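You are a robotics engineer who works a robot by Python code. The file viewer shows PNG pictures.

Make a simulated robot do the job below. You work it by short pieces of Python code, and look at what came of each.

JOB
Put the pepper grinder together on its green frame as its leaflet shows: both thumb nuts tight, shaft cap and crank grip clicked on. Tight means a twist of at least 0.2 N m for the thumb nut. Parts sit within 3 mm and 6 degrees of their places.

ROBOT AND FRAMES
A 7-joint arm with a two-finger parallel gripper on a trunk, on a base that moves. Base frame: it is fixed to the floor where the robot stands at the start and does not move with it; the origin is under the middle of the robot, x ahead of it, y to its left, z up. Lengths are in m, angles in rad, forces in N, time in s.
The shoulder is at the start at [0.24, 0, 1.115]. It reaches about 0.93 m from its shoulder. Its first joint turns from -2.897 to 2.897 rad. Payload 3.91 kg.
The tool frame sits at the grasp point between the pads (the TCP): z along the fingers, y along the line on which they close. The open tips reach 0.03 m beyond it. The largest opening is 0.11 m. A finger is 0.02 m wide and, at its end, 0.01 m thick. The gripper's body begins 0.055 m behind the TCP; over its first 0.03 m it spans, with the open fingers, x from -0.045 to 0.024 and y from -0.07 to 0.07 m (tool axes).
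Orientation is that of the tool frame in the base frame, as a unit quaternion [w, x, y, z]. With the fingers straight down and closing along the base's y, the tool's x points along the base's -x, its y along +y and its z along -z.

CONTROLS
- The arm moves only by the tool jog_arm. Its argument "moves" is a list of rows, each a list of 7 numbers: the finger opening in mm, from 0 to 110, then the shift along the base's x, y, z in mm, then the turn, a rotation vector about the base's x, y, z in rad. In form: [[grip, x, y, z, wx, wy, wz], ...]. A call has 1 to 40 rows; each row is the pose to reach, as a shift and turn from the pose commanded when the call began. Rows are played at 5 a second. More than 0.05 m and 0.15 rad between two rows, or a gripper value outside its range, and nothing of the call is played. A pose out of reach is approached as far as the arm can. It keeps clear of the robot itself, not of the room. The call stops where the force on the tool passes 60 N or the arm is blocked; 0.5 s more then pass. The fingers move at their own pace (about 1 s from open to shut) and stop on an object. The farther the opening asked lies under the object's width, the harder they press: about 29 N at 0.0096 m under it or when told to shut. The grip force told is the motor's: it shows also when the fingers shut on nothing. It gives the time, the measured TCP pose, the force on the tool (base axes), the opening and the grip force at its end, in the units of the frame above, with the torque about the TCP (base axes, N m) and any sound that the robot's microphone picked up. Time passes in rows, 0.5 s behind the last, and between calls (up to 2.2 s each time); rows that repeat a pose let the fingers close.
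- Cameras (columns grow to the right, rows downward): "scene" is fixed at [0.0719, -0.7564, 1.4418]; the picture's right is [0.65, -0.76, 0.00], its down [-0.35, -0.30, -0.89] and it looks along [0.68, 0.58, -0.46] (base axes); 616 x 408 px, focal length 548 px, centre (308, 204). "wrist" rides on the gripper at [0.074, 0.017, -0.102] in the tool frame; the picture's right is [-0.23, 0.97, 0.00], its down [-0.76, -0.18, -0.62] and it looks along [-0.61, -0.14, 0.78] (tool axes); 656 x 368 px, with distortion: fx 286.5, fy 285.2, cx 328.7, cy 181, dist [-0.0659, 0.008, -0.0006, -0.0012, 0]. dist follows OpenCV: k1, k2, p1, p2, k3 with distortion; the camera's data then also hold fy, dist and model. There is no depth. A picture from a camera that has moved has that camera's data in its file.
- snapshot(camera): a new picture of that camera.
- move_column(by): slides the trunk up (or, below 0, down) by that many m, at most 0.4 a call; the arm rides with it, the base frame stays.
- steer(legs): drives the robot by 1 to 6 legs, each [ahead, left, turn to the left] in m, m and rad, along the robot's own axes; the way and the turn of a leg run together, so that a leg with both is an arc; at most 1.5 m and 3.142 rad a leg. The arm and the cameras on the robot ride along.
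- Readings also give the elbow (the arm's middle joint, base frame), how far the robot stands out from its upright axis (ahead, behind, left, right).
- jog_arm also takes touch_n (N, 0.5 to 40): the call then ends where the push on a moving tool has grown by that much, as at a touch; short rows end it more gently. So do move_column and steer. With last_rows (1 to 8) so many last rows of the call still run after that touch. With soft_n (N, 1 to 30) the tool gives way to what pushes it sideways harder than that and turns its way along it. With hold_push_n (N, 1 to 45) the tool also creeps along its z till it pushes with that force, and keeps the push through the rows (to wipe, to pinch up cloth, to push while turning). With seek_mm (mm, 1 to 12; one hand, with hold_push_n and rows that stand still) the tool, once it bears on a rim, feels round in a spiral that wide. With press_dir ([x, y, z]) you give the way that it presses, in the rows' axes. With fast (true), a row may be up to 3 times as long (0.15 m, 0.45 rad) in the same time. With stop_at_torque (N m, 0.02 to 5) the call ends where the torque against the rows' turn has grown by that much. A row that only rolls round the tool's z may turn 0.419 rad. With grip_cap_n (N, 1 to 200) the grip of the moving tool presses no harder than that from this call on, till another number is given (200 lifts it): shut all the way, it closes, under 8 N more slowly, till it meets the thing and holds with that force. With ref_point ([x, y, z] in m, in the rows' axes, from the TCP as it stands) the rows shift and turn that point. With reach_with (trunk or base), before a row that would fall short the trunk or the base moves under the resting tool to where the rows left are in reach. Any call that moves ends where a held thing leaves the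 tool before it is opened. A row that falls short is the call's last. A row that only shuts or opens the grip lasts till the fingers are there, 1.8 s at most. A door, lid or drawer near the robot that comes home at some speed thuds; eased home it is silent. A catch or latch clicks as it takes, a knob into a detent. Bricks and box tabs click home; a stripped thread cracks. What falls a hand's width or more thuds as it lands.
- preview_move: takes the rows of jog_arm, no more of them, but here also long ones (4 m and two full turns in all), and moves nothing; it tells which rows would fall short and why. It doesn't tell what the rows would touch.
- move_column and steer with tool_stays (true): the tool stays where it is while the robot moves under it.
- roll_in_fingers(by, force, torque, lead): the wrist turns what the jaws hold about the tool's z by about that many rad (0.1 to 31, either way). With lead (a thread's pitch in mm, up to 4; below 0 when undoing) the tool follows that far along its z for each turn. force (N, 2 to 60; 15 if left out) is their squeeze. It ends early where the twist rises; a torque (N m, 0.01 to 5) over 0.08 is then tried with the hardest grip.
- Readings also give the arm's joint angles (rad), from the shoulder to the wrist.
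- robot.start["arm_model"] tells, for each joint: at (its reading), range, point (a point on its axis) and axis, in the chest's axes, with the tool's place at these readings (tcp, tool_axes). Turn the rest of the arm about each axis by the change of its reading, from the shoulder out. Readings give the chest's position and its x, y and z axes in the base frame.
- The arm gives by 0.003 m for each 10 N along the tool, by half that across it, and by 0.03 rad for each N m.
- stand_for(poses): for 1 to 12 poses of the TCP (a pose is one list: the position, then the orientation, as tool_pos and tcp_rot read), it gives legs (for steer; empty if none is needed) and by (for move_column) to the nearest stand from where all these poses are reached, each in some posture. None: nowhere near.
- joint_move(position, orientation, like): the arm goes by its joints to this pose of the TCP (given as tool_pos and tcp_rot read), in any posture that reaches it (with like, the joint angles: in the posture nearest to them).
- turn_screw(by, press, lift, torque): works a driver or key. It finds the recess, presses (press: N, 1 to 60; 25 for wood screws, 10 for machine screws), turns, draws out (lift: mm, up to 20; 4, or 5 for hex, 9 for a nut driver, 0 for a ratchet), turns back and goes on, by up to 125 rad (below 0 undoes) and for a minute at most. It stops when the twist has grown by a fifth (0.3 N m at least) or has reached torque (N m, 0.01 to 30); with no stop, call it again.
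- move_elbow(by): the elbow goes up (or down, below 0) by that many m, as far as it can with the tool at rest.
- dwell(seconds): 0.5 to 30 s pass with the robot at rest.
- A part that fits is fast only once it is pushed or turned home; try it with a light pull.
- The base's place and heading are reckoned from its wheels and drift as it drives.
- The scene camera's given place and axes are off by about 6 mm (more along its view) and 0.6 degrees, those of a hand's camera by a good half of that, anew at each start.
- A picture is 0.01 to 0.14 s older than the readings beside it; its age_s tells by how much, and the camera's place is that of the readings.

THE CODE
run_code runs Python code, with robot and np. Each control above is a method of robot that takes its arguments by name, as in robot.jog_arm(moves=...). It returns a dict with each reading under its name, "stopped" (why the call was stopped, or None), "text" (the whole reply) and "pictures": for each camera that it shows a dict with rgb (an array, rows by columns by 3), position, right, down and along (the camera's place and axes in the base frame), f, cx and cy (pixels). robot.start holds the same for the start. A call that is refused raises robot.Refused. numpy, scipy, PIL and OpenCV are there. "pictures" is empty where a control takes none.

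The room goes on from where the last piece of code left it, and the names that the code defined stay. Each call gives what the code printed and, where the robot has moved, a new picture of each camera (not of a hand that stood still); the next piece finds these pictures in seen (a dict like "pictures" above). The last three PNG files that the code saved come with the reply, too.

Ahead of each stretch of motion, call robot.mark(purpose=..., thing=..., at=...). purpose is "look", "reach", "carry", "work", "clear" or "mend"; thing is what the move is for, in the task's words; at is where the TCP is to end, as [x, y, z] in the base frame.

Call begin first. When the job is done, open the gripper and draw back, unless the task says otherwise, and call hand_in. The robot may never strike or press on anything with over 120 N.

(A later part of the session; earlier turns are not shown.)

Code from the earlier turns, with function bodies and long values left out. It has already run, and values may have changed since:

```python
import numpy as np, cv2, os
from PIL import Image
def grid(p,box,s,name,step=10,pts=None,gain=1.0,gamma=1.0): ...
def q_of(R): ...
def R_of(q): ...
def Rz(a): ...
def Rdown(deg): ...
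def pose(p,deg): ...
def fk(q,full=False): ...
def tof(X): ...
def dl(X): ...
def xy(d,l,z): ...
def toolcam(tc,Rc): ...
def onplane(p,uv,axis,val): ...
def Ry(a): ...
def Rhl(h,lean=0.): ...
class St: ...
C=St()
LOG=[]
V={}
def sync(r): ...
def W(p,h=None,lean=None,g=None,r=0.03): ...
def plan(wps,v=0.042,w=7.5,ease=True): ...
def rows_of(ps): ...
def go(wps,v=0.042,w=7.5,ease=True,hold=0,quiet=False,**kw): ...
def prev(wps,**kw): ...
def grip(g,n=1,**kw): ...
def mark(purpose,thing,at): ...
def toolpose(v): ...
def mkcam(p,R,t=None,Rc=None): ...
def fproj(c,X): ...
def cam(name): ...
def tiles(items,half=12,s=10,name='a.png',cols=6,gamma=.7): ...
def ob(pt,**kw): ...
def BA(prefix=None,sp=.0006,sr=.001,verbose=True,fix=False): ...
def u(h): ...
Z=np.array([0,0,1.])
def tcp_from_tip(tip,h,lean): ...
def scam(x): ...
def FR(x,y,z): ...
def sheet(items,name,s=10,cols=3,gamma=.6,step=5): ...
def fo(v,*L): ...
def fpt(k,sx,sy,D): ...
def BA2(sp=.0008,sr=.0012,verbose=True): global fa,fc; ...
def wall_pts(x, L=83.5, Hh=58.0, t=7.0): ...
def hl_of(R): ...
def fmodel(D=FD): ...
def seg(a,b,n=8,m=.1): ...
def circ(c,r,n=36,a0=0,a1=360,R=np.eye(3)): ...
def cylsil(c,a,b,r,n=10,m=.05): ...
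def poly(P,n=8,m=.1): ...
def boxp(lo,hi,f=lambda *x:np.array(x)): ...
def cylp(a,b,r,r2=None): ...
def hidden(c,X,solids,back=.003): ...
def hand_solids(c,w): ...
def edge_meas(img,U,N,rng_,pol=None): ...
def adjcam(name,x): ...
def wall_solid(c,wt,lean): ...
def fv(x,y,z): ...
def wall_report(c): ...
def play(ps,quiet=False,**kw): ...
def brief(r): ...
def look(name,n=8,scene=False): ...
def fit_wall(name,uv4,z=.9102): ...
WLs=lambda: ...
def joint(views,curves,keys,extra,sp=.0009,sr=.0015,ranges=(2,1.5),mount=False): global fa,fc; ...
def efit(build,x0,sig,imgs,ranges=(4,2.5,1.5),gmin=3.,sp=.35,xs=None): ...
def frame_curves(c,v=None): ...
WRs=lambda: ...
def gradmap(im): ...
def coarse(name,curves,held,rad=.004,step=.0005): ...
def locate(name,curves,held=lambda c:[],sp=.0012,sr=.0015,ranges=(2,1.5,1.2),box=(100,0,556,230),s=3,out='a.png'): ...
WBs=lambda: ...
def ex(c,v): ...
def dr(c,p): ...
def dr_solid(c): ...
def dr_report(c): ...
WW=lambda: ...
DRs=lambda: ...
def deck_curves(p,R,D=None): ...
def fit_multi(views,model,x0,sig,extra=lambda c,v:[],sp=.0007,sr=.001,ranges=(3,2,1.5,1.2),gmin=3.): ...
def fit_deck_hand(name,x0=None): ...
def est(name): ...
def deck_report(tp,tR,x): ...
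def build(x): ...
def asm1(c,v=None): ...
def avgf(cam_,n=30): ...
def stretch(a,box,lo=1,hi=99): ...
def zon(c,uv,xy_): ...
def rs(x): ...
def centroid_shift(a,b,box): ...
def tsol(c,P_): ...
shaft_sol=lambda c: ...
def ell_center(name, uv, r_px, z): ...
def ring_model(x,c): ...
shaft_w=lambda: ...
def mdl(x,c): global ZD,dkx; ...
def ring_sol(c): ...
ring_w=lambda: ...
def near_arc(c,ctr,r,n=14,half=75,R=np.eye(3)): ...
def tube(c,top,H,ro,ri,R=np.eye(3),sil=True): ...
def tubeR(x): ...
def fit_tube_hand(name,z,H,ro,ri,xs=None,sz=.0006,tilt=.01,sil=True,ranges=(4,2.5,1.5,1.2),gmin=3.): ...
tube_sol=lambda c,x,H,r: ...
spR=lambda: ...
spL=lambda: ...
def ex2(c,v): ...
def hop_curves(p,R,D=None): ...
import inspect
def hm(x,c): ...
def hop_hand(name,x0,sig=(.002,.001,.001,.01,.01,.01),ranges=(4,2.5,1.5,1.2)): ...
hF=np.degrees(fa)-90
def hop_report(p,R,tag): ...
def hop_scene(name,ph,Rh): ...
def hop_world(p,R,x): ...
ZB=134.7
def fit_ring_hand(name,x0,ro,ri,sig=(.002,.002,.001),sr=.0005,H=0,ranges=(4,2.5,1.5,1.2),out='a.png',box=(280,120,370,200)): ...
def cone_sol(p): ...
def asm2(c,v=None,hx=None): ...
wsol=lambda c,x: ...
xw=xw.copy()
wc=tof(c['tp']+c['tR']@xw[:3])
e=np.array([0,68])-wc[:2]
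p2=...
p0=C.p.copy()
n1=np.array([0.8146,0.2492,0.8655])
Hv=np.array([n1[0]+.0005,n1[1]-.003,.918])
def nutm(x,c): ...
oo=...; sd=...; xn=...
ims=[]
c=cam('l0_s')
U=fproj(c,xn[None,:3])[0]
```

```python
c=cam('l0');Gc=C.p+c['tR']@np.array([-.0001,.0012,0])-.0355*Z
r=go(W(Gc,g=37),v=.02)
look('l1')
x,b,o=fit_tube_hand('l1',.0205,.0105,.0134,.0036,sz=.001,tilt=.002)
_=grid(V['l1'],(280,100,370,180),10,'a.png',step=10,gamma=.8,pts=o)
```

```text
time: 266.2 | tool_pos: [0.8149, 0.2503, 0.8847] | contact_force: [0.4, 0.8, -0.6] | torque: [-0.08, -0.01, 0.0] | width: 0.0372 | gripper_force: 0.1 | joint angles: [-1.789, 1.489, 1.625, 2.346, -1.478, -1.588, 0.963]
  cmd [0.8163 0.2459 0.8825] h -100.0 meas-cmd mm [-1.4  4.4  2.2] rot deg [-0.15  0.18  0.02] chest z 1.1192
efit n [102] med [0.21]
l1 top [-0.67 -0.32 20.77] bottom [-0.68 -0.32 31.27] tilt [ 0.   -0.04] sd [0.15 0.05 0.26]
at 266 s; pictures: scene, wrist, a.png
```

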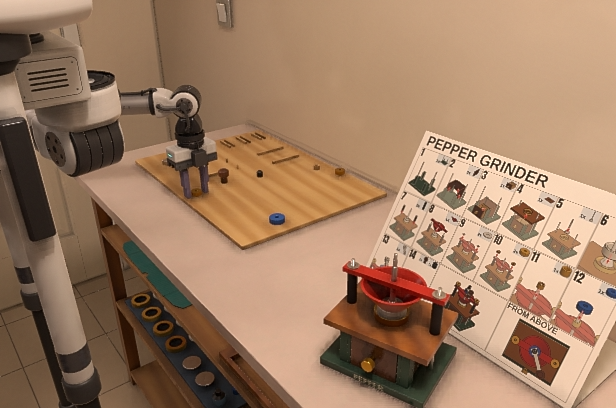

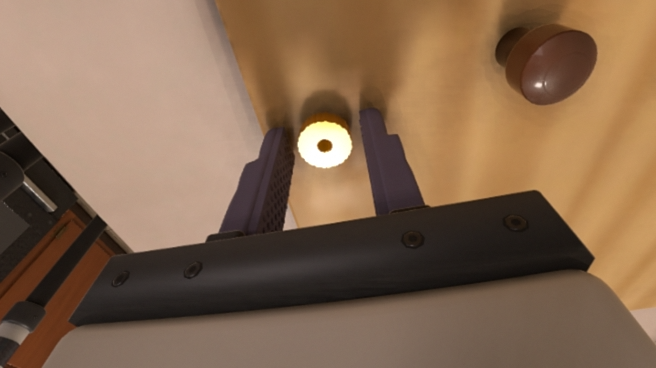

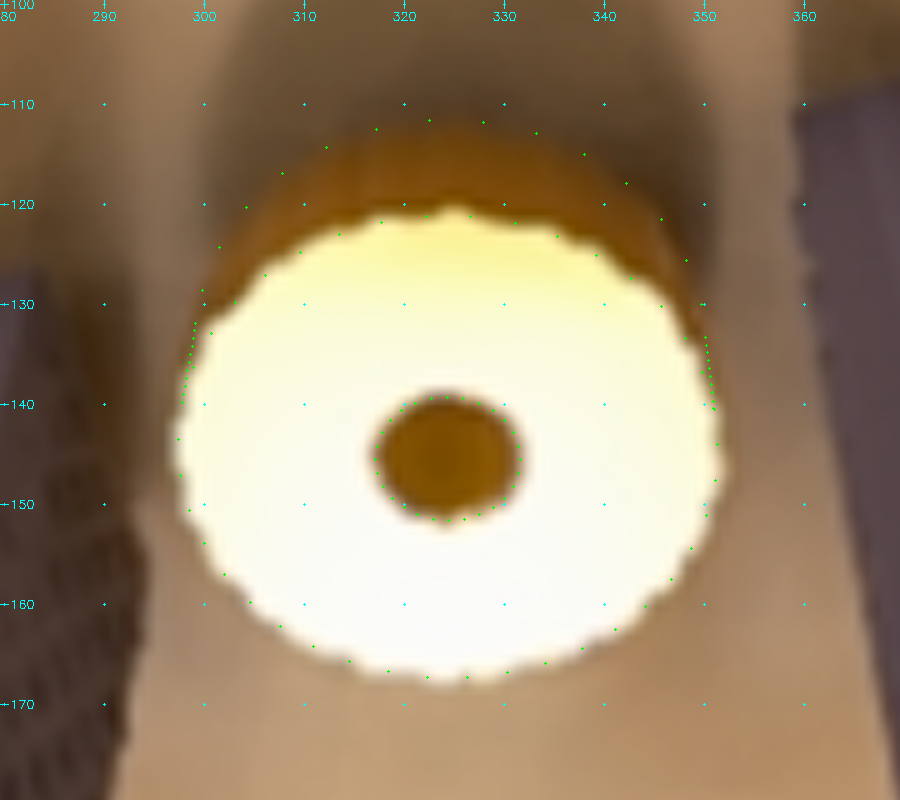

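```python
pc=C.p+cam('l1')['tR']@np.array([-.0006,-.0003,0])
r=play([(pc,C.R,36,C.h,C.lean),(pc,C.R,0,C.h,C.lean),(pc,C.R,0,C.h,C.lean)])
look('l2')
xn1,b,o=fit_tube_hand('l2',.0208,.0105,.0134,.0036,sz=.001,tilt=.004)
_=grid(V['l2'],(280,100,370,180),10,'a.png',step=10,gamma=.8,pts=o)
if .022<r['width']<.029:
    mark('carry','thumb nut',FR(0,-68,178))
    p0=C.p.copy();off=Rhl(hF)@np.r_[xn1[:2],0]
    Tg=FR(0,-68,187.5)-off-np.array([-.0007,.0025,0])
    r=go([W(p0+.08*Z,r=.045),W([.73,-.15,1.09],-92,r=.12),W(Tg+.058*Z,hF,r=.025),W(Tg,hF)])
    look('l3',scene=True)
    xn1,b,o=fit_tube_hand('l3',.0208,.0105,.0134,.0036,xs=xn1,sz=.001,tilt=.004)
    _=grid(V['l3'],(280,100,370,180),10,'a.png',step=10,gamma=.8,pts=o)
    nsol=lambda c,x:[tsol(c,cylp(x[:3],x[:3]+np.array([0,0,.012]),.0145))]
    c=locate('l3',asm2,lambda c:nsol(c,xn1),out='b.png',box=(150,0,500,220))
    print('nut top',tof(c['tp']+c['tR']@xn1[:3]),'bottom',tof(c['tp']+c['tR']@b))
    _=grid(V['l3_s'],(400,240,480,320),10,'c.png',step=20,gamma=.7)
```

```text
time: 267.6 | tool_pos: [0.8127, 0.2494, 0.8868] | contact_force: [-0.3, 0.3, 0.4] | mean force: [-0.04, 0.11, 0.63] | torque: [0.01, 0.03, -0.01] | width: 0.0252 | gripper_force: 29.3 | joint angles: [-1.789, 1.489, 1.625, 2.349, -1.478, -1.588, 0.96]
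  cmd [0.8159 0.2454 0.8825] h -100.0 meas-cmd mm [-3.2  4.   4.3] rot deg [-0.15  0.18  0.02] chest z 1.1192
efit n [77] med [0.23]
l2 top [ 0.49 -0.06 20.9 ] bottom [ 0.45 -0.06 31.4 ] tilt [-0.01 -0.21] sd [0.2  0.07 0.35]
time: 272.8 | tool_pos: [0.6498, -0.4896, 1.0425] | contact_force: [0.6, 1.0, -0.1] | torque: [0.0, 0.0, 0.02] | width: 0.0252 | gripper_force: 29.2 | joint angles: [0.51, 1.831, 1.606, 1.164, -1.819, -1.642, -0.452]
  cmd [ 0.6538 -0.4934  1.0407] h -82.88 meas-cmd mm [-4.   3.8  1.8] rot deg [ 0.1  -0.24 -0.15] chest z 1.1215
efit n [75] med [0.25]
l3 top [-0.   -0.2  21.77] bottom [-0.   -0.2  32.27] tilt [ 0.01 -0.02] sd [0.19 0.08 0.34]
efit n [82] med [0.11]
l3 adj mm [ 1.31  0.53 -0.59] deg [ 0.07 -0.03  0.03] sd [0.1  0.14 0.23] tcp in frame [ -2.64 -65.71 188.45] hl [-83.1    0.02   0.22] act-cmd [-3.7  4.9  0.9]
nut top [ -2.758  -65.7028 166.679 ] bottom [ -2.72   -65.7026 156.179 ]
at 273 s; pictures: scene, wrist, a.png, b.png, c.png
```

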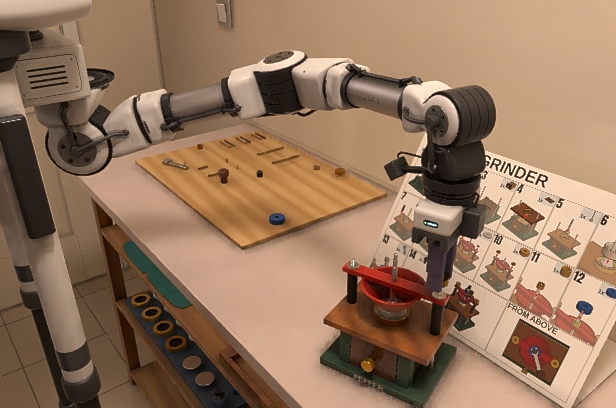

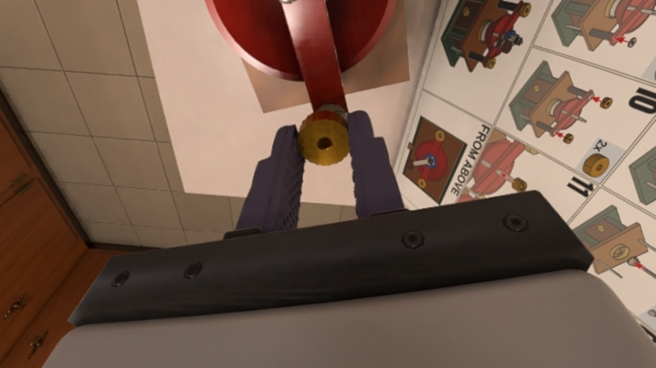

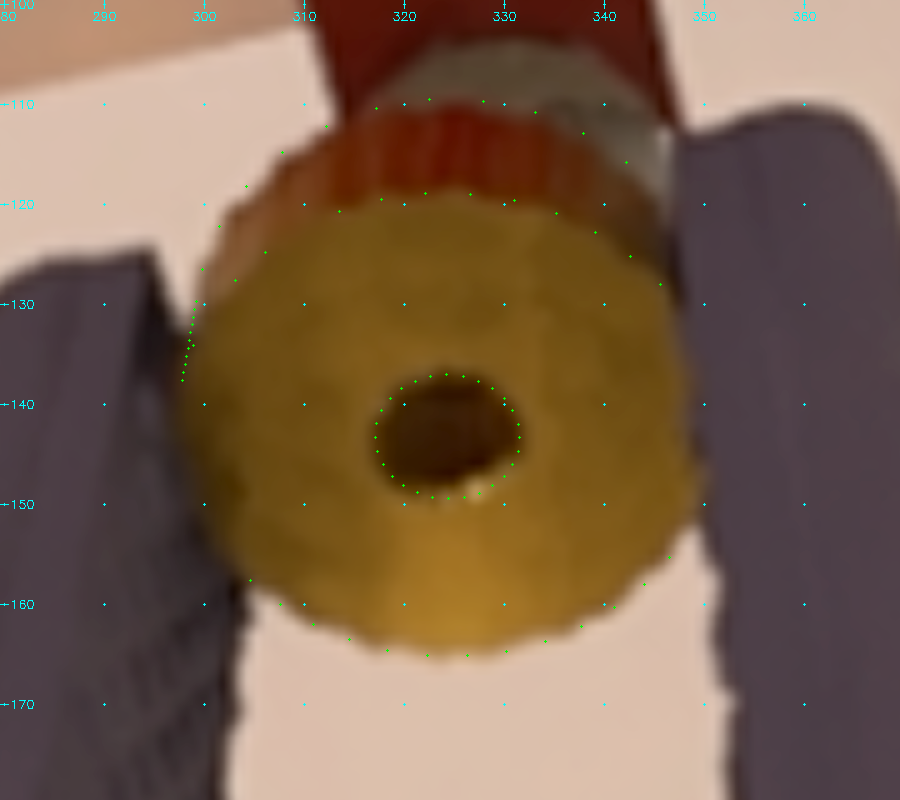

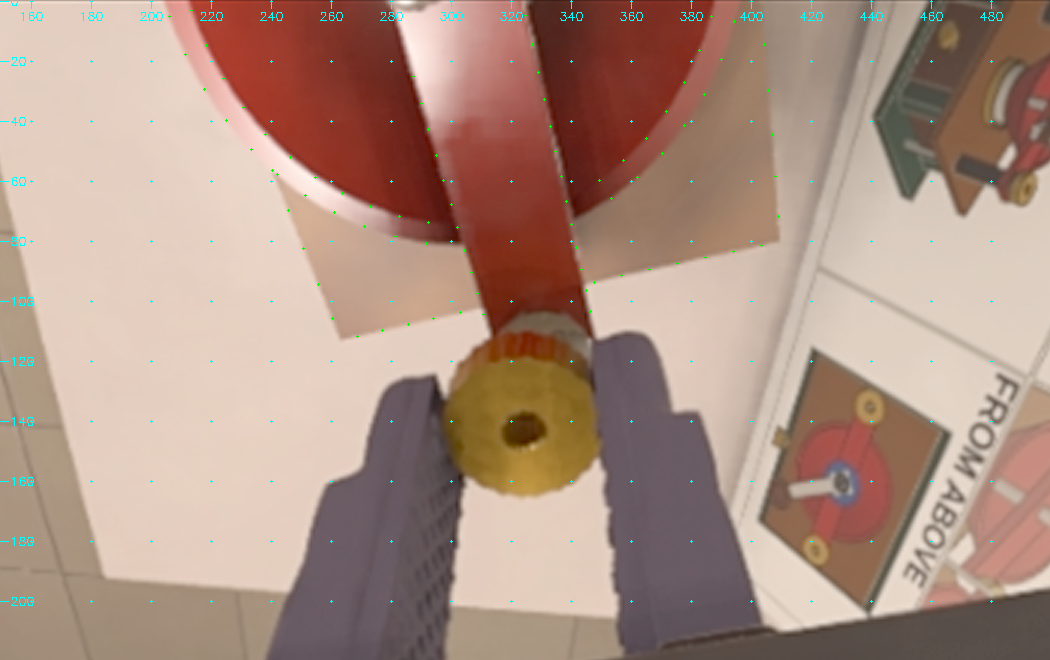

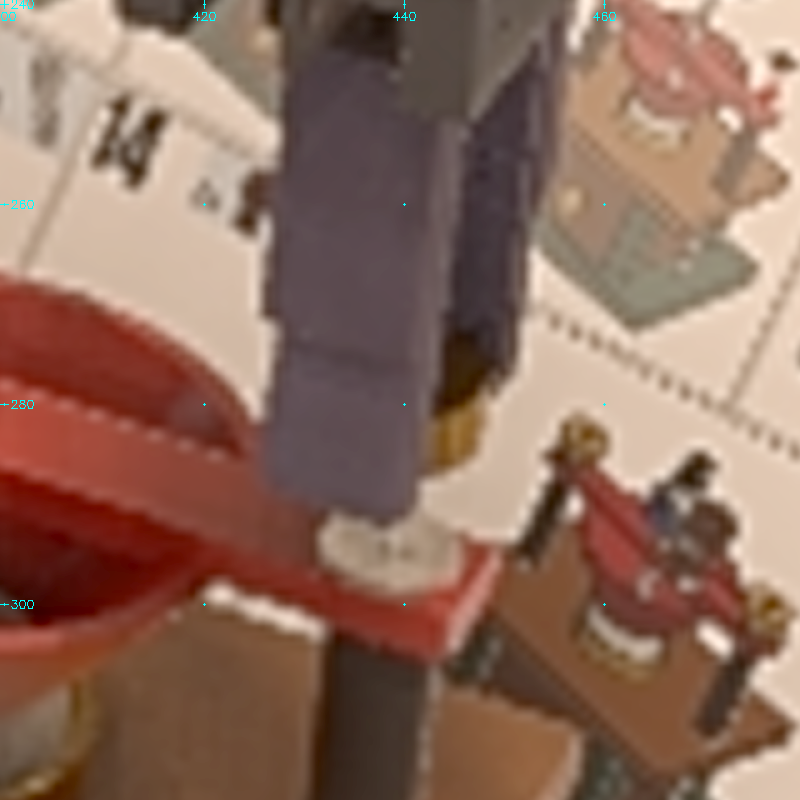

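```python
xn1[:3]=[.0002,-.00015,.0213]
p2=C.p+fv(2.6,-2.4,0)
r=go(W(p2-.004*Z),v=.005,ease=False,quiet=True,touch_n=3)
look('l4')
c=locate('l4',asm2,lambda c:nsol(c,xn1),out='b.png',box=(150,0,500,220))
wc=tof(c['tp']+c['tR']@(xn1[:3]+[0,0,.0105]));print('nut bottom',wc)
e=np.array([0,-68])-wc[:2]
if np.linalg.norm(e)<1.5:
    p2=C.p+fv(e[0]*.9,e[1]*.9,0);dz=(wc[2]-137+1)*1e-3
    r=go([W(p2-.001*Z,r=0),W(p2-dz*Z)],v=.003,ease=False,touch_n=4)
    look('l5',scene=True)
    c=locate('l5',asm2,lambda c:nsol(c,xn1),out='b.png',box=(150,0,500,220))
    x,b,o=fit_tube_hand('l5',.0213,.0105,.0134,.0036,xs=xn1,sz=.001,tilt=.004)
    print('nut bottom',tof(c['tp']+c['tR']@b))
    _=grid(V['l5'],(280,100,370,180),10,'a.png',step=10,gamma=.6)
    _=grid(V['l5_s'],(400,240,480,320),10,'c.png',step=20,gamma=.7)
```

```text
efit n [80] med [0.15]
l4 adj mm [-1.09 -0.7  -0.48] deg [ 0.05  0.03 -0.04] sd [0.09 0.14 0.23] tcp in frame [  1.24 -68.51 185.32] hl [-83.16   0.01   0.32] act-cmd [-2.4  4.7  1.8]
nut bottom [  1.2686 -68.3034 153.5176]
time: 275.2 | tool_pos: [0.6527, -0.4912, 1.0284] | contact_force: [0.8, -1.2, -0.8] | torque: [-0.02, 0.0, 0.04] | width: 0.0252 | gripper_force: 28.8 | joint angles: [0.51, 1.808, 1.609, 1.161, -1.801, -1.63, -0.447] | stopped in row 6: the force on the tool changed by as much as was asked; the commanded pose now lies on the row's line, as far along as the tool got
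  cmd [ 0.6555 -0.4953  1.0258] h -82.88 meas-cmd mm [-2.8  4.1  2.6] rot deg [-0.08 -0.09 -0.06] chest z 1.1213
efit n [81] med [0.09]
l5 adj mm [ 1.47  0.75 -0.86] deg [ 0.04 -0.04 -0.02] sd [0.08 0.13 0.2 ] tcp in frame [  0.29 -68.22 175.64] hl [-83.06   0.02   0.19] act-cmd [-2.2  4.7  3. ]
efit n [76] med [0.3]
l5 top [-0.3  -0.12 21.74] bottom [-0.31 -0.12 32.24] tilt [ 0.01 -0.01] sd [0.18 0.09 0.34]
nut bottom [  0.2803 -68.5081 143.4032]
at 275 s; pictures: scene, wrist, b.png, a.png, c.png
```

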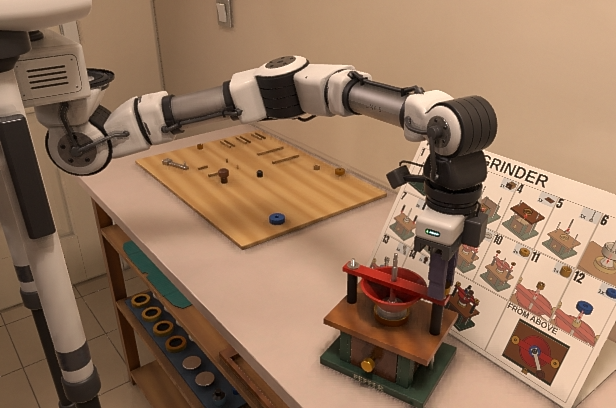

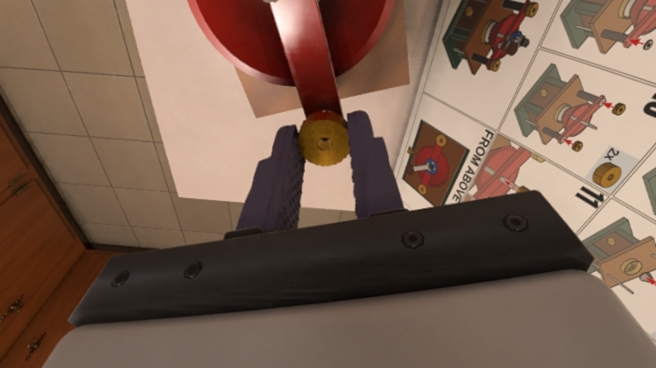

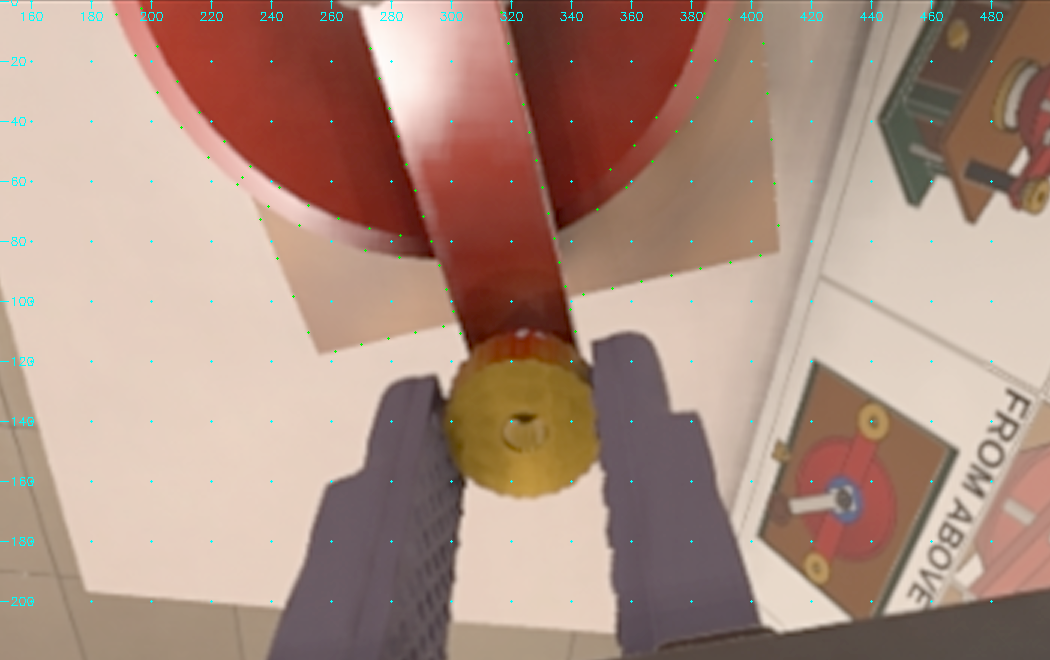

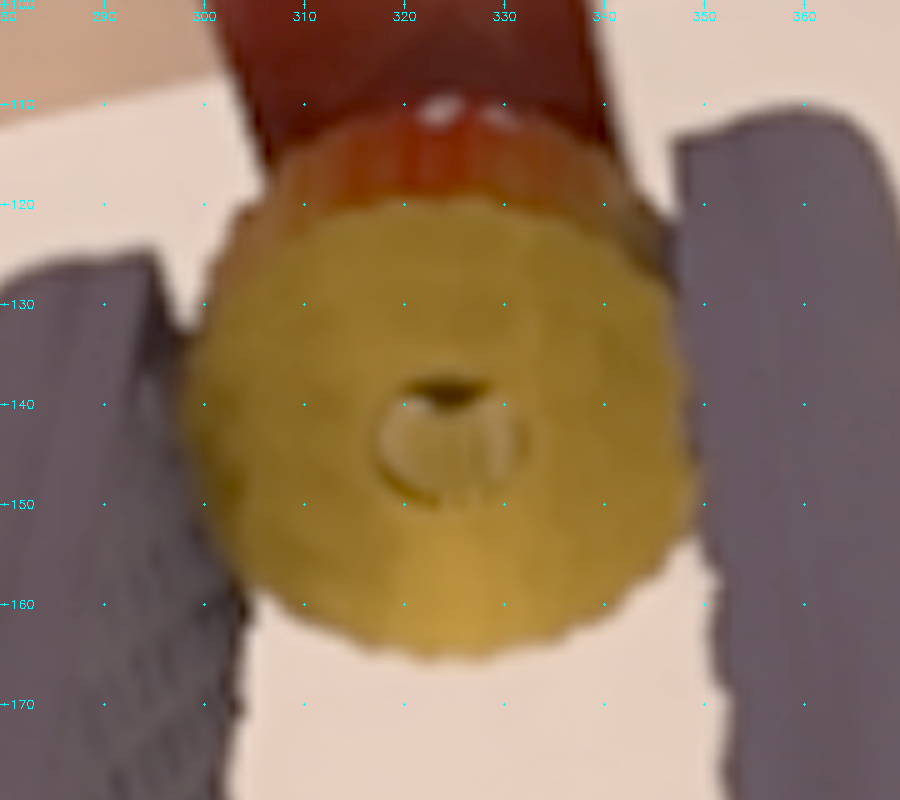

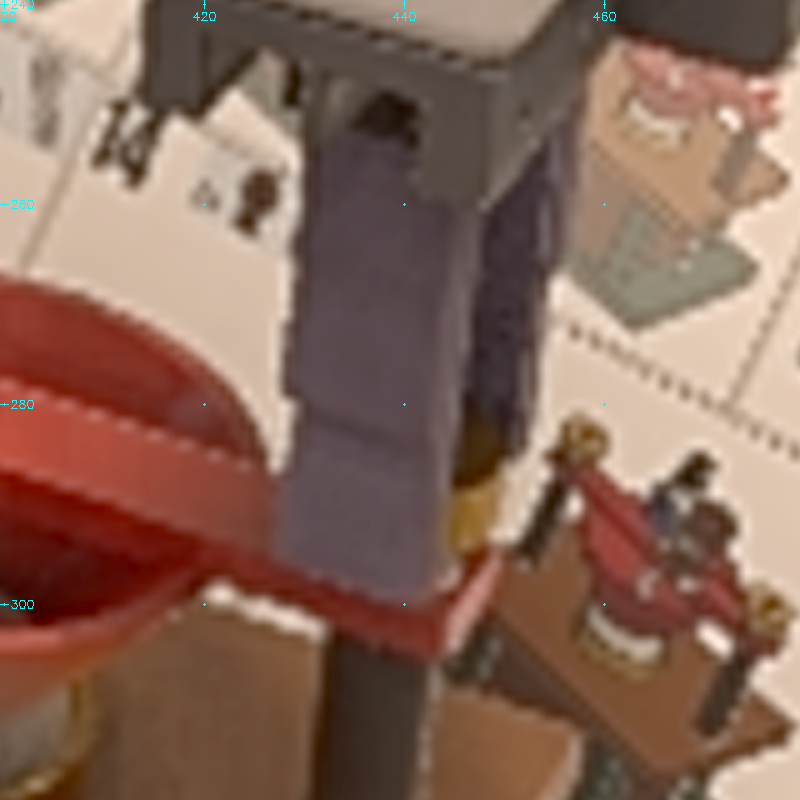

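```python
mark('work','thumb nut',FR(0,-68,170))
def roll(by,lead,force=15,torque=.3):
    off=np.array(C.last['tool_pos'])-C.p
    r=robot.roll_in_fingers(by=by,force=force,torque=torque,lead=lead);C.last=r
    sync(r);C.p=C.p-off;C.g=r['width']*1e3;LOG.append((C.p.copy(),C.R.copy(),{k:v for k,v in r.items() if k!='pictures'}));brief(r);return r
r=roll(6.28,1.5)
look('l6',scene=True)
c=locate('l6',asm2,lambda c:nsol(c,xn1),out='b.png',box=(150,0,500,220))
x,b,o=fit_tube_hand('l6',.0213,.0105,.0134,.0036,xs=xn1,sz=.002,tilt=.004)
print('nut bottom',tof(c['tp']+c['tR']@b))
_=grid(V['l6'],(280,100,370,180),10,'a.png',step=10,gamma=.6,pts=o)
_=grid(V['l6_s'],(400,240,480,320),10,'c.png',step=20,gamma=.7)
```

```text
time: 301.0 | tool_pos: [0.653, -0.4902, 1.0276] | contact_force: [0.2, 0.0, -0.1] | mean force: [0.14, -0.16, -0.09] | torque: [-0.03, 0.02, 0.02] | width: 0.0388 | gripper_force: 0.0 | joint angles: [0.604, 1.435, 1.023, 1.166, -1.197, -2.007, -0.428] | fingers rolled: 6.283 | strokes: 4
  cmd [ 0.6558 -0.4943  1.025 ] h -82.62 meas-cmd mm [-2.8  4.1  2.6] rot deg [0. 0. 0.] chest z 1.1239
efit n [80] med [0.14]
l6 adj mm [ 1.13  1.29 -0.31] deg [ 0.06  0.   -0.03] sd [0.08 0.13 0.2 ] tcp in frame [  0.3  -67.8  174.88] hl [-82.68   0.11   0.2 ] act-cmd [-2.6  4.1  3.1]
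efit n [101] med [0.25]
l6 top [-0.8  -0.27 21.98] bottom [-0.8  -0.27 32.48] tilt [ 0.01 -0.01] sd [0.13 0.05 0.24]
nut bottom [  0.1488 -68.5322 142.3957]
at 301 s; pictures: scene, wrist, b.png, a.png, c.png
```

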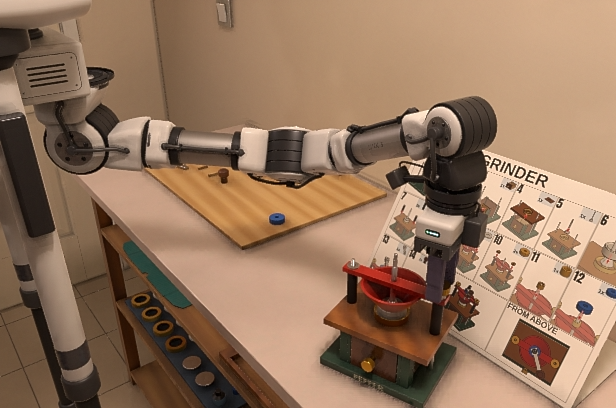

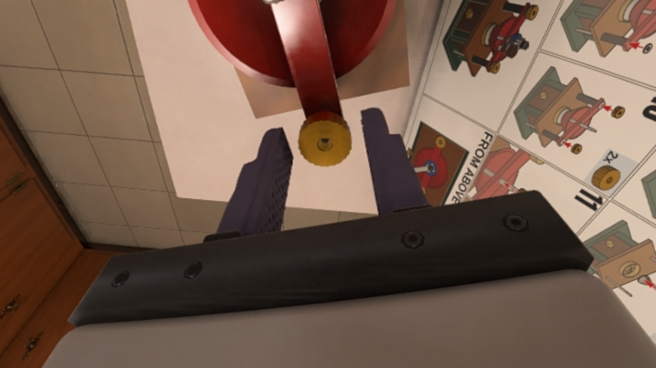

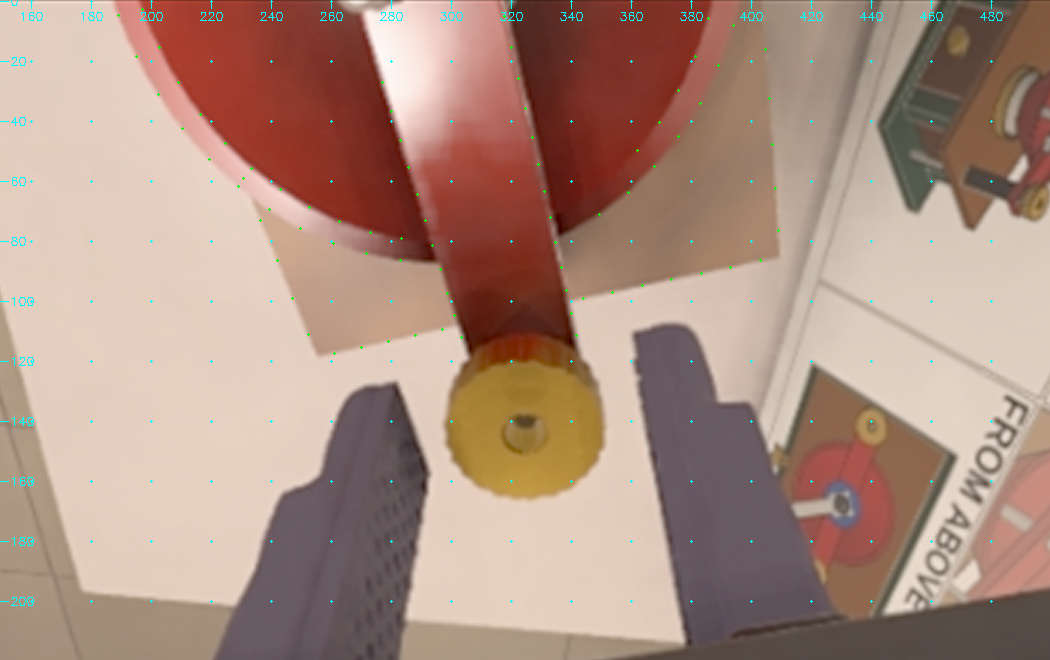

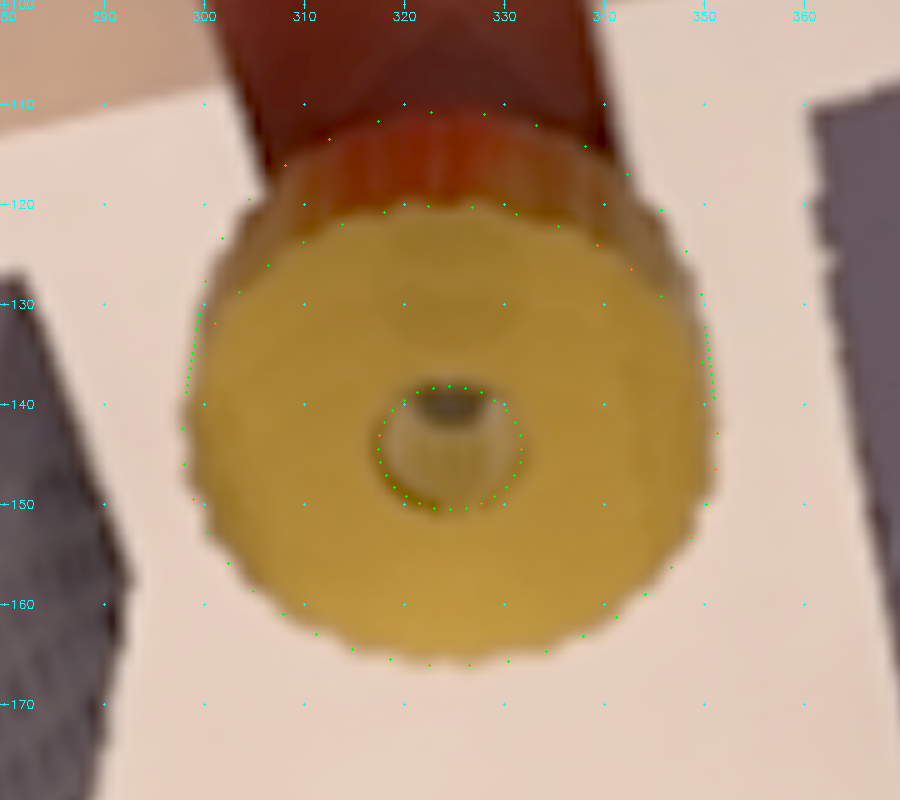

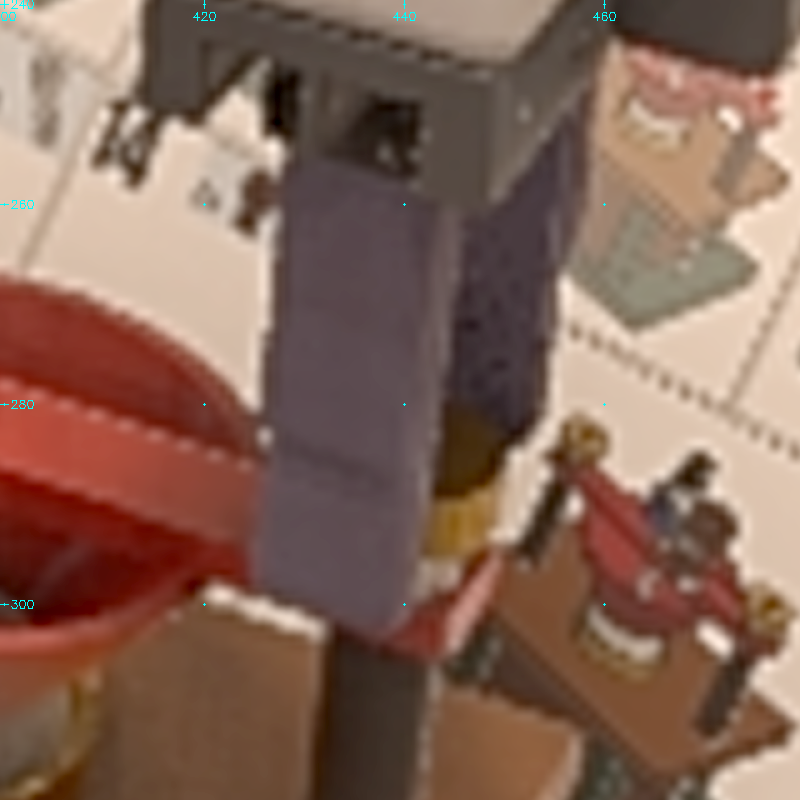

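```python
print(C.last['text']);print([ (k[2].get('elbow'),k[2]['time']) for k in LOG[-4:]])
```

```text
time: 301.0
tool_pos: [0.653, -0.4902, 1.0276]
tcp_rot: [0.001, 0.66, 0.751, 0.001]
contact_force: [0.2, 0.0, -0.1]
mean force: [0.14, -0.16, -0.09]
torque: [-0.03, 0.02, 0.02]
width: 0.0388
gripper_force: 0.0
joint angles: [0.604, 1.435, 1.023, 1.166, -1.197, -2.007, -0.428]
elbow: [0.7199, -0.1624, 1.0959]
trunk travel left (down, up): [-0.637, 0.046]
robot x, y, heading: [0.2622, 0.1726, -0.223]
stands out: [0.601, 0.34, 0.34, 0.61]
chest position: [0.4004, 0.1426, 1.1239]
chest axes: [[0.9753, -0.221, 0.0], [0.221, 0.9753, 0.0], [0.0, 0.0, 1.0]]
fingers rolled: 6.283
strokes: 4
[([0.7358, -0.1409, 1.2141], 272.8), ([0.7328, -0.1442, 1.2086], 273.6), ([0.7376, -0.1368, 1.2055], 275.2), ([0.7199, -0.1624, 1.0959], 301.0)]
at 301 s; pictures: none, as the robot has not moved
```

```python
def nut_check(nm,side):
    look(nm,scene=True)
    c=locate(nm,asm2,lambda c:nsol(c,xn1),out=None)
    x,b,o=fit_tube_hand(nm,.0213,.0105,.0134,.0036,xs=xn1,sz=.002,tilt=.004)
    print('nut bottom',tof(c['tp']+c['tR']@b),'elbow',C.last['elbow'])
    grid(V[nm],(280,100,370,180),10,'a.png',step=10,gamma=.6,pts=o)
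    grid(V[nm+'_s'],(400,240,480,320) if side<0 else (315,220,395,300),10,'c.png',step=20,gamma=.7);return x
r=roll(12.57,1.5)
x=nut_check('l7',-1)
```

```text
time: 349.1 | tool_pos: [0.654, -0.4908, 1.027] | contact_force: [-0.1, -0.9, 0.6] | mean force: [-0.04, -0.16, -0.12] | torque: [0.04, 0.03, 0.0] | width: 0.0393 | gripper_force: 0.1 | joint angles: [0.609, 1.436, 1.035, 1.152, -1.203, -2.009, -0.408] | fingers rolled: 12.566 | strokes: 6
  cmd [ 0.6568 -0.4949  1.0244] h -83.43 meas-cmd mm [-2.8  4.1  2.6] rot deg [0. 0. 0.] chest z 1.1261
efit n [80] med [0.13]
l7 adj mm [-0.47 -0.04 -0.35] deg [ 0.05 -0.03 -0.02] sd [0.08 0.13 0.21] tcp in frame [  0.1  -67.82 172.51] hl [-83.56   1.01   0.44] act-cmd [-3.8  4.7  1.3]
efit n [101] med [0.23]
l7 top [-0.97 -0.21 21.47] bottom [-1.   -0.21 31.97] tilt [ 0.02 -0.14] sd [0.14 0.05 0.24]
nut bottom [  0.1226 -68.2494 140.5289] elbow [0.7199, -0.1621, 1.0954]
at 349 s; pictures: scene, wrist, a.png, c.png
```

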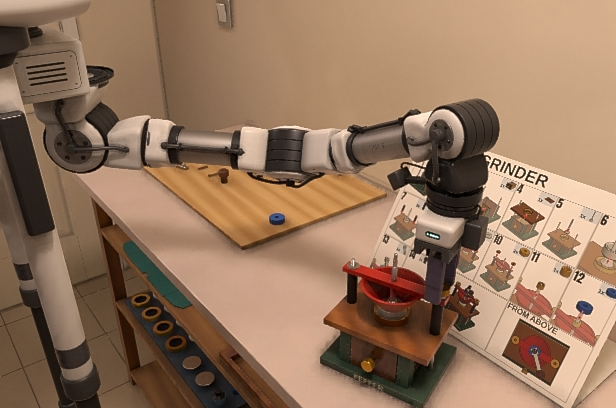

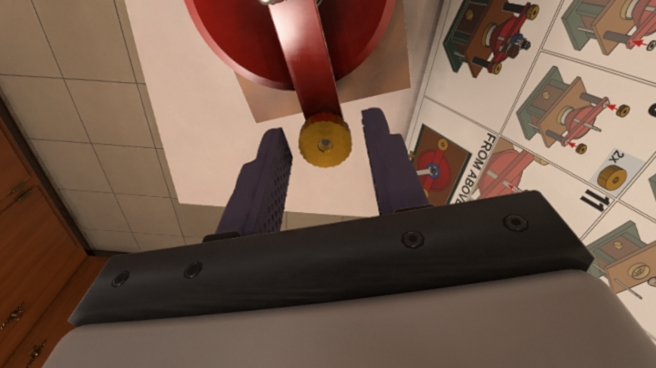

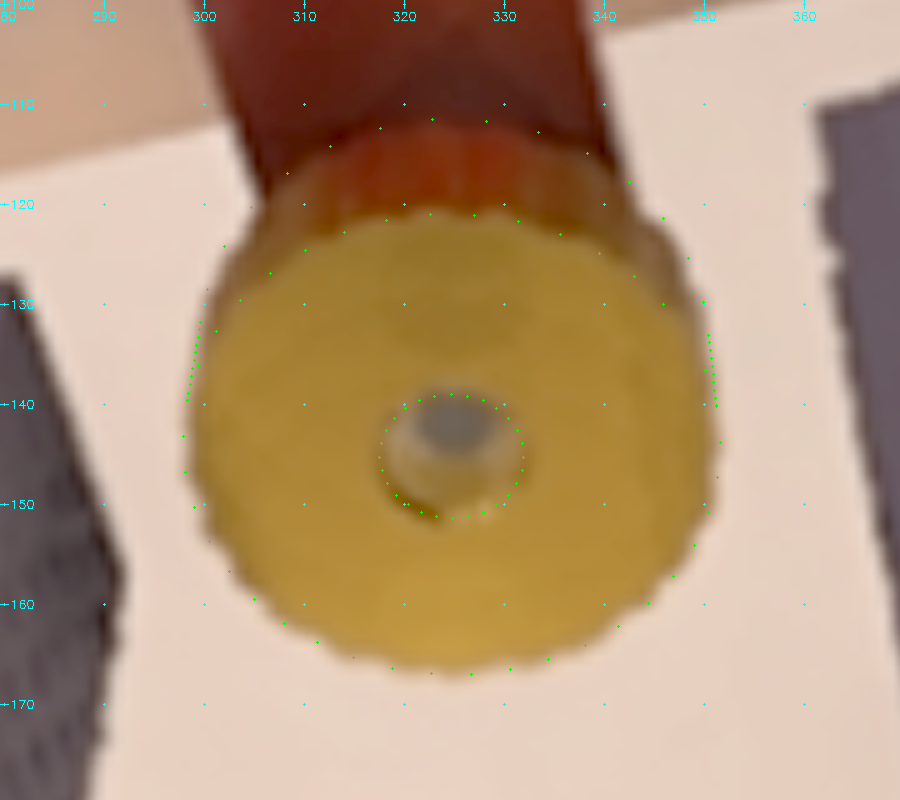

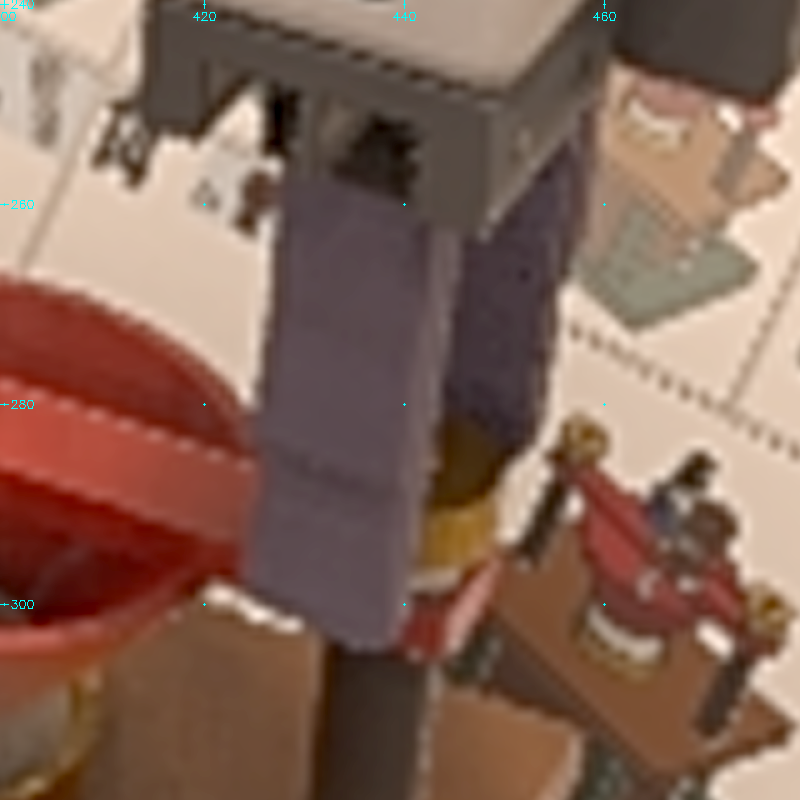

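```python
r=roll(25,1.0)
print(r['text'])
x=nut_check('l8',-1)
```

```text
time: 385.8 | tool_pos: [0.6533, -0.4917, 1.0246] | contact_force: [0.1, -0.1, 0.6] | mean force: [-0.08, -0.1, -0.08] | torque: [-0.01, 0.01, 0.03] | width: 0.0386 | gripper_force: 0.1 | joint angles: [0.588, 1.461, 1.089, 1.161, -1.251, -1.97, 1.923] | fingers rolled: 8.552 | strokes: 5 | stopped: the twist at the wrist rose to the torque asked for
  cmd [ 0.6561 -0.4958  1.022 ] h -217.81 meas-cmd mm [-2.8  4.1  2.6] rot deg [0. 0. 0.] chest z 1.1261
time: 385.8
tool_pos: [0.6533, -0.4917, 1.0246]
tcp_rot: [-0.007, 0.946, -0.324, 0.003]
contact_force: [0.1, -0.1, 0.6]
mean force: [-0.08, -0.1, -0.08]
torque: [-0.01, 0.01, 0.03]
width: 0.0386
gripper_force: 0.1
joint angles: [0.588, 1.461, 1.089, 1.161, -1.251, -1.97, 1.923]
elbow: [0.7263, -0.1655, 1.1021]
trunk travel left (down, up): [-0.642, 0.041]
robot x, y, heading: [0.2622, 0.1726, -0.223]
stands out: [0.611, 0.34, 0.34, 0.635]
chest position: [0.4003, 0.1424, 1.1261]
chest axes: [[0.9753, -0.221, 0.0], [0.221, 0.9753, 0.0], [0.0, 0.0, 1.0]]
fingers rolled: 8.552
strokes: 5
stopped: the twist at the wrist rose to the torque asked for
efit n [117] med [0.34]
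l8 adj mm [ 0.58  0.81 -1.15] deg [ 0.18  0.08 -0.03] sd [0.1  0.12 0.18] tcp in frame [  0.49 -67.32 169.59] hl [-217.96   -0.17   -0.78] act-cmd [-2.7  6.1  0.8]
efit n [96] med [0.24]
l8 top [-1.08 -0.22 20.9 ] bottom [-1.09 -0.22 31.4 ] tilt [-0.   -0.07] sd [0.15 0.05 0.26]
nut bottom [  0.1138 -66.0221 138.197 ] elbow [0.7263, -0.1655, 1.1021]
at 386 s; pictures: scene, wrist, a.png, c.png
```

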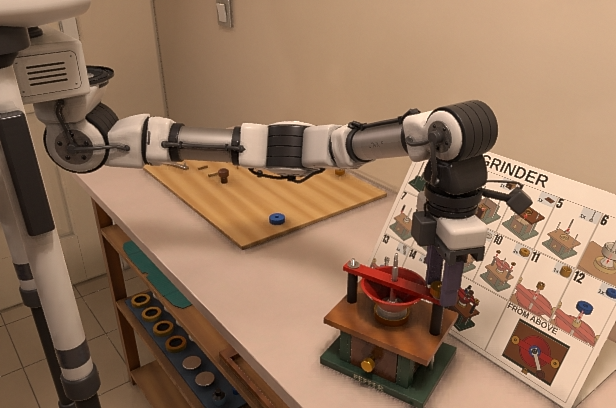

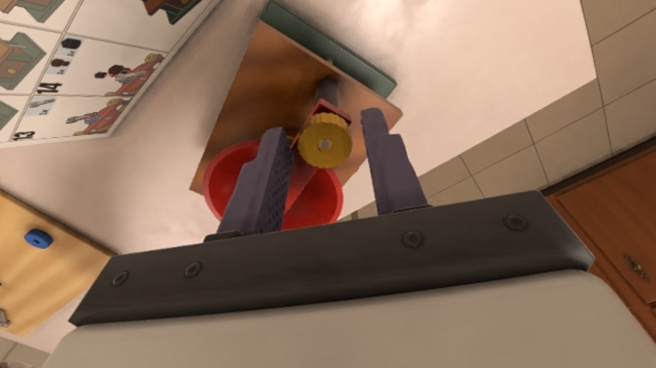

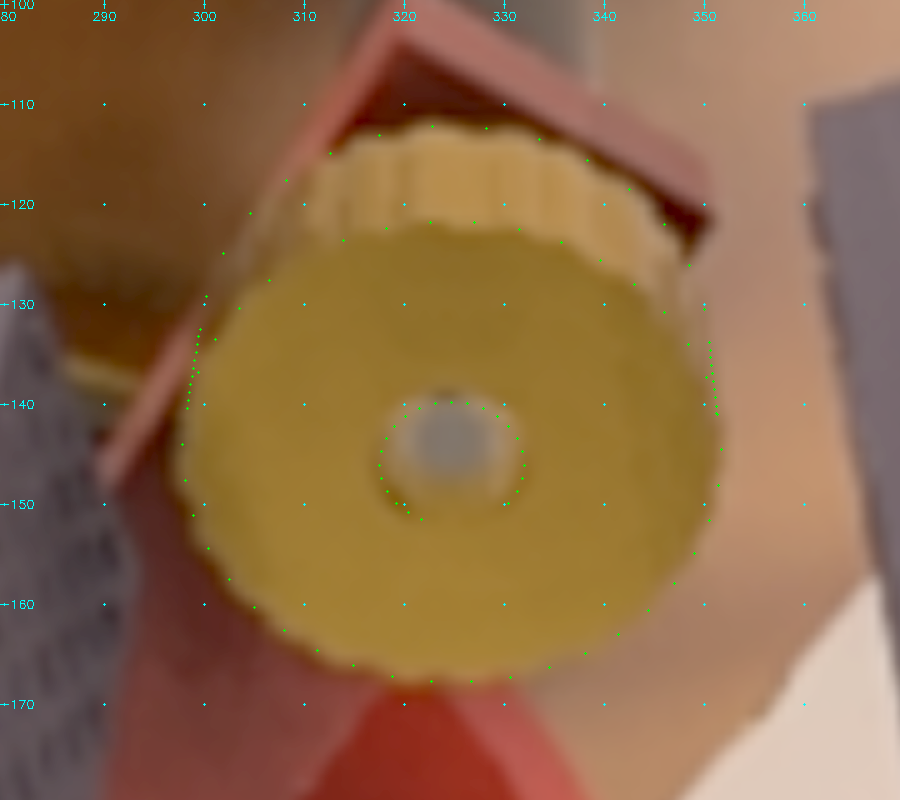

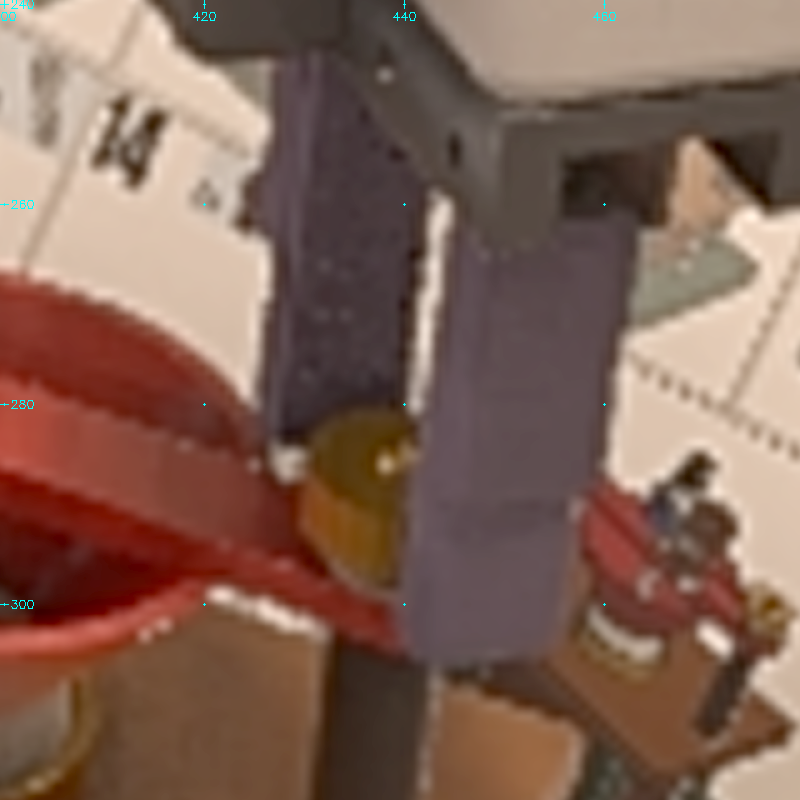

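```python
def shift_s(a,b,box):
    x0,y0,x1,y1=box;A=cv2.cvtColor(V[a]['rgb'],cv2.COLOR_RGB2GRAY).astype(np.float32)[y0:y1,x0:x1];B=cv2.cvtColor(V[b]['rgb'],cv2.COLOR_RGB2GRAY).astype(np.float32)[y0:y1,x0:x1]
    M=np.eye(2,3,dtype=np.float32);cc,M=cv2.findTransformECC(A,B,M,cv2.MOTION_TRANSLATION,(3,100,1e-6),None,1);return M[:,2].round(2),round(cc,3)
for box in[(314,335,350,375),(400,370,440,404),(345,350,390,385),(338,252,368,280)]:
    print(box,shift_s('l0_s','l8_s',box),shift_s('l0_s','l5_s',box),shift_s('i0_s','l0_s',box))
V['l8'].pop('adj',None)
c=locate('l8',asm2,lambda c:nsol(c,xn1),out='b.png',box=(150,0,500,240))
```

```text
(314, 335, 350, 375) (array([-0.02, -0.02], dtype=float32), 1.0) (array([-0.01, -0.01], dtype=float32), 1.0) (array([ 0.02, -0.02], dtype=float32), 1.0)
(400, 370, 440, 404) (array([-0.02, -0.01], dtype=float32), 0.997) (array([-0.02, -0.01], dtype=float32), 0.999) (array([0.03, 0.  ], dtype=float32), 1.0)
(345, 350, 390, 385) (array([0.  , 0.03], dtype=float32), 0.998) (array([0.01, 0.03], dtype=float32), 0.999) (array([-0.,  0.], dtype=float32), 1.0)
(338, 252, 368, 280) (array([ 0.27, -0.31], dtype=float32), 0.937) (array([0.  , 0.06], dtype=float32), 0.988) (array([-0.03, -0.18], dtype=float32), 0.711)
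efit n [117] med [0.34]
l8 adj mm [ 0.58  0.81 -1.15] deg [ 0.18  0.08 -0.03] sd [0.1  0.12 0.18] tcp in frame [  0.49 -67.32 169.59] hl [-217.96   -0.17   -0.78] act-cmd [-2.7  6.1  0.8]
at 386 s; pictures: b.png
```

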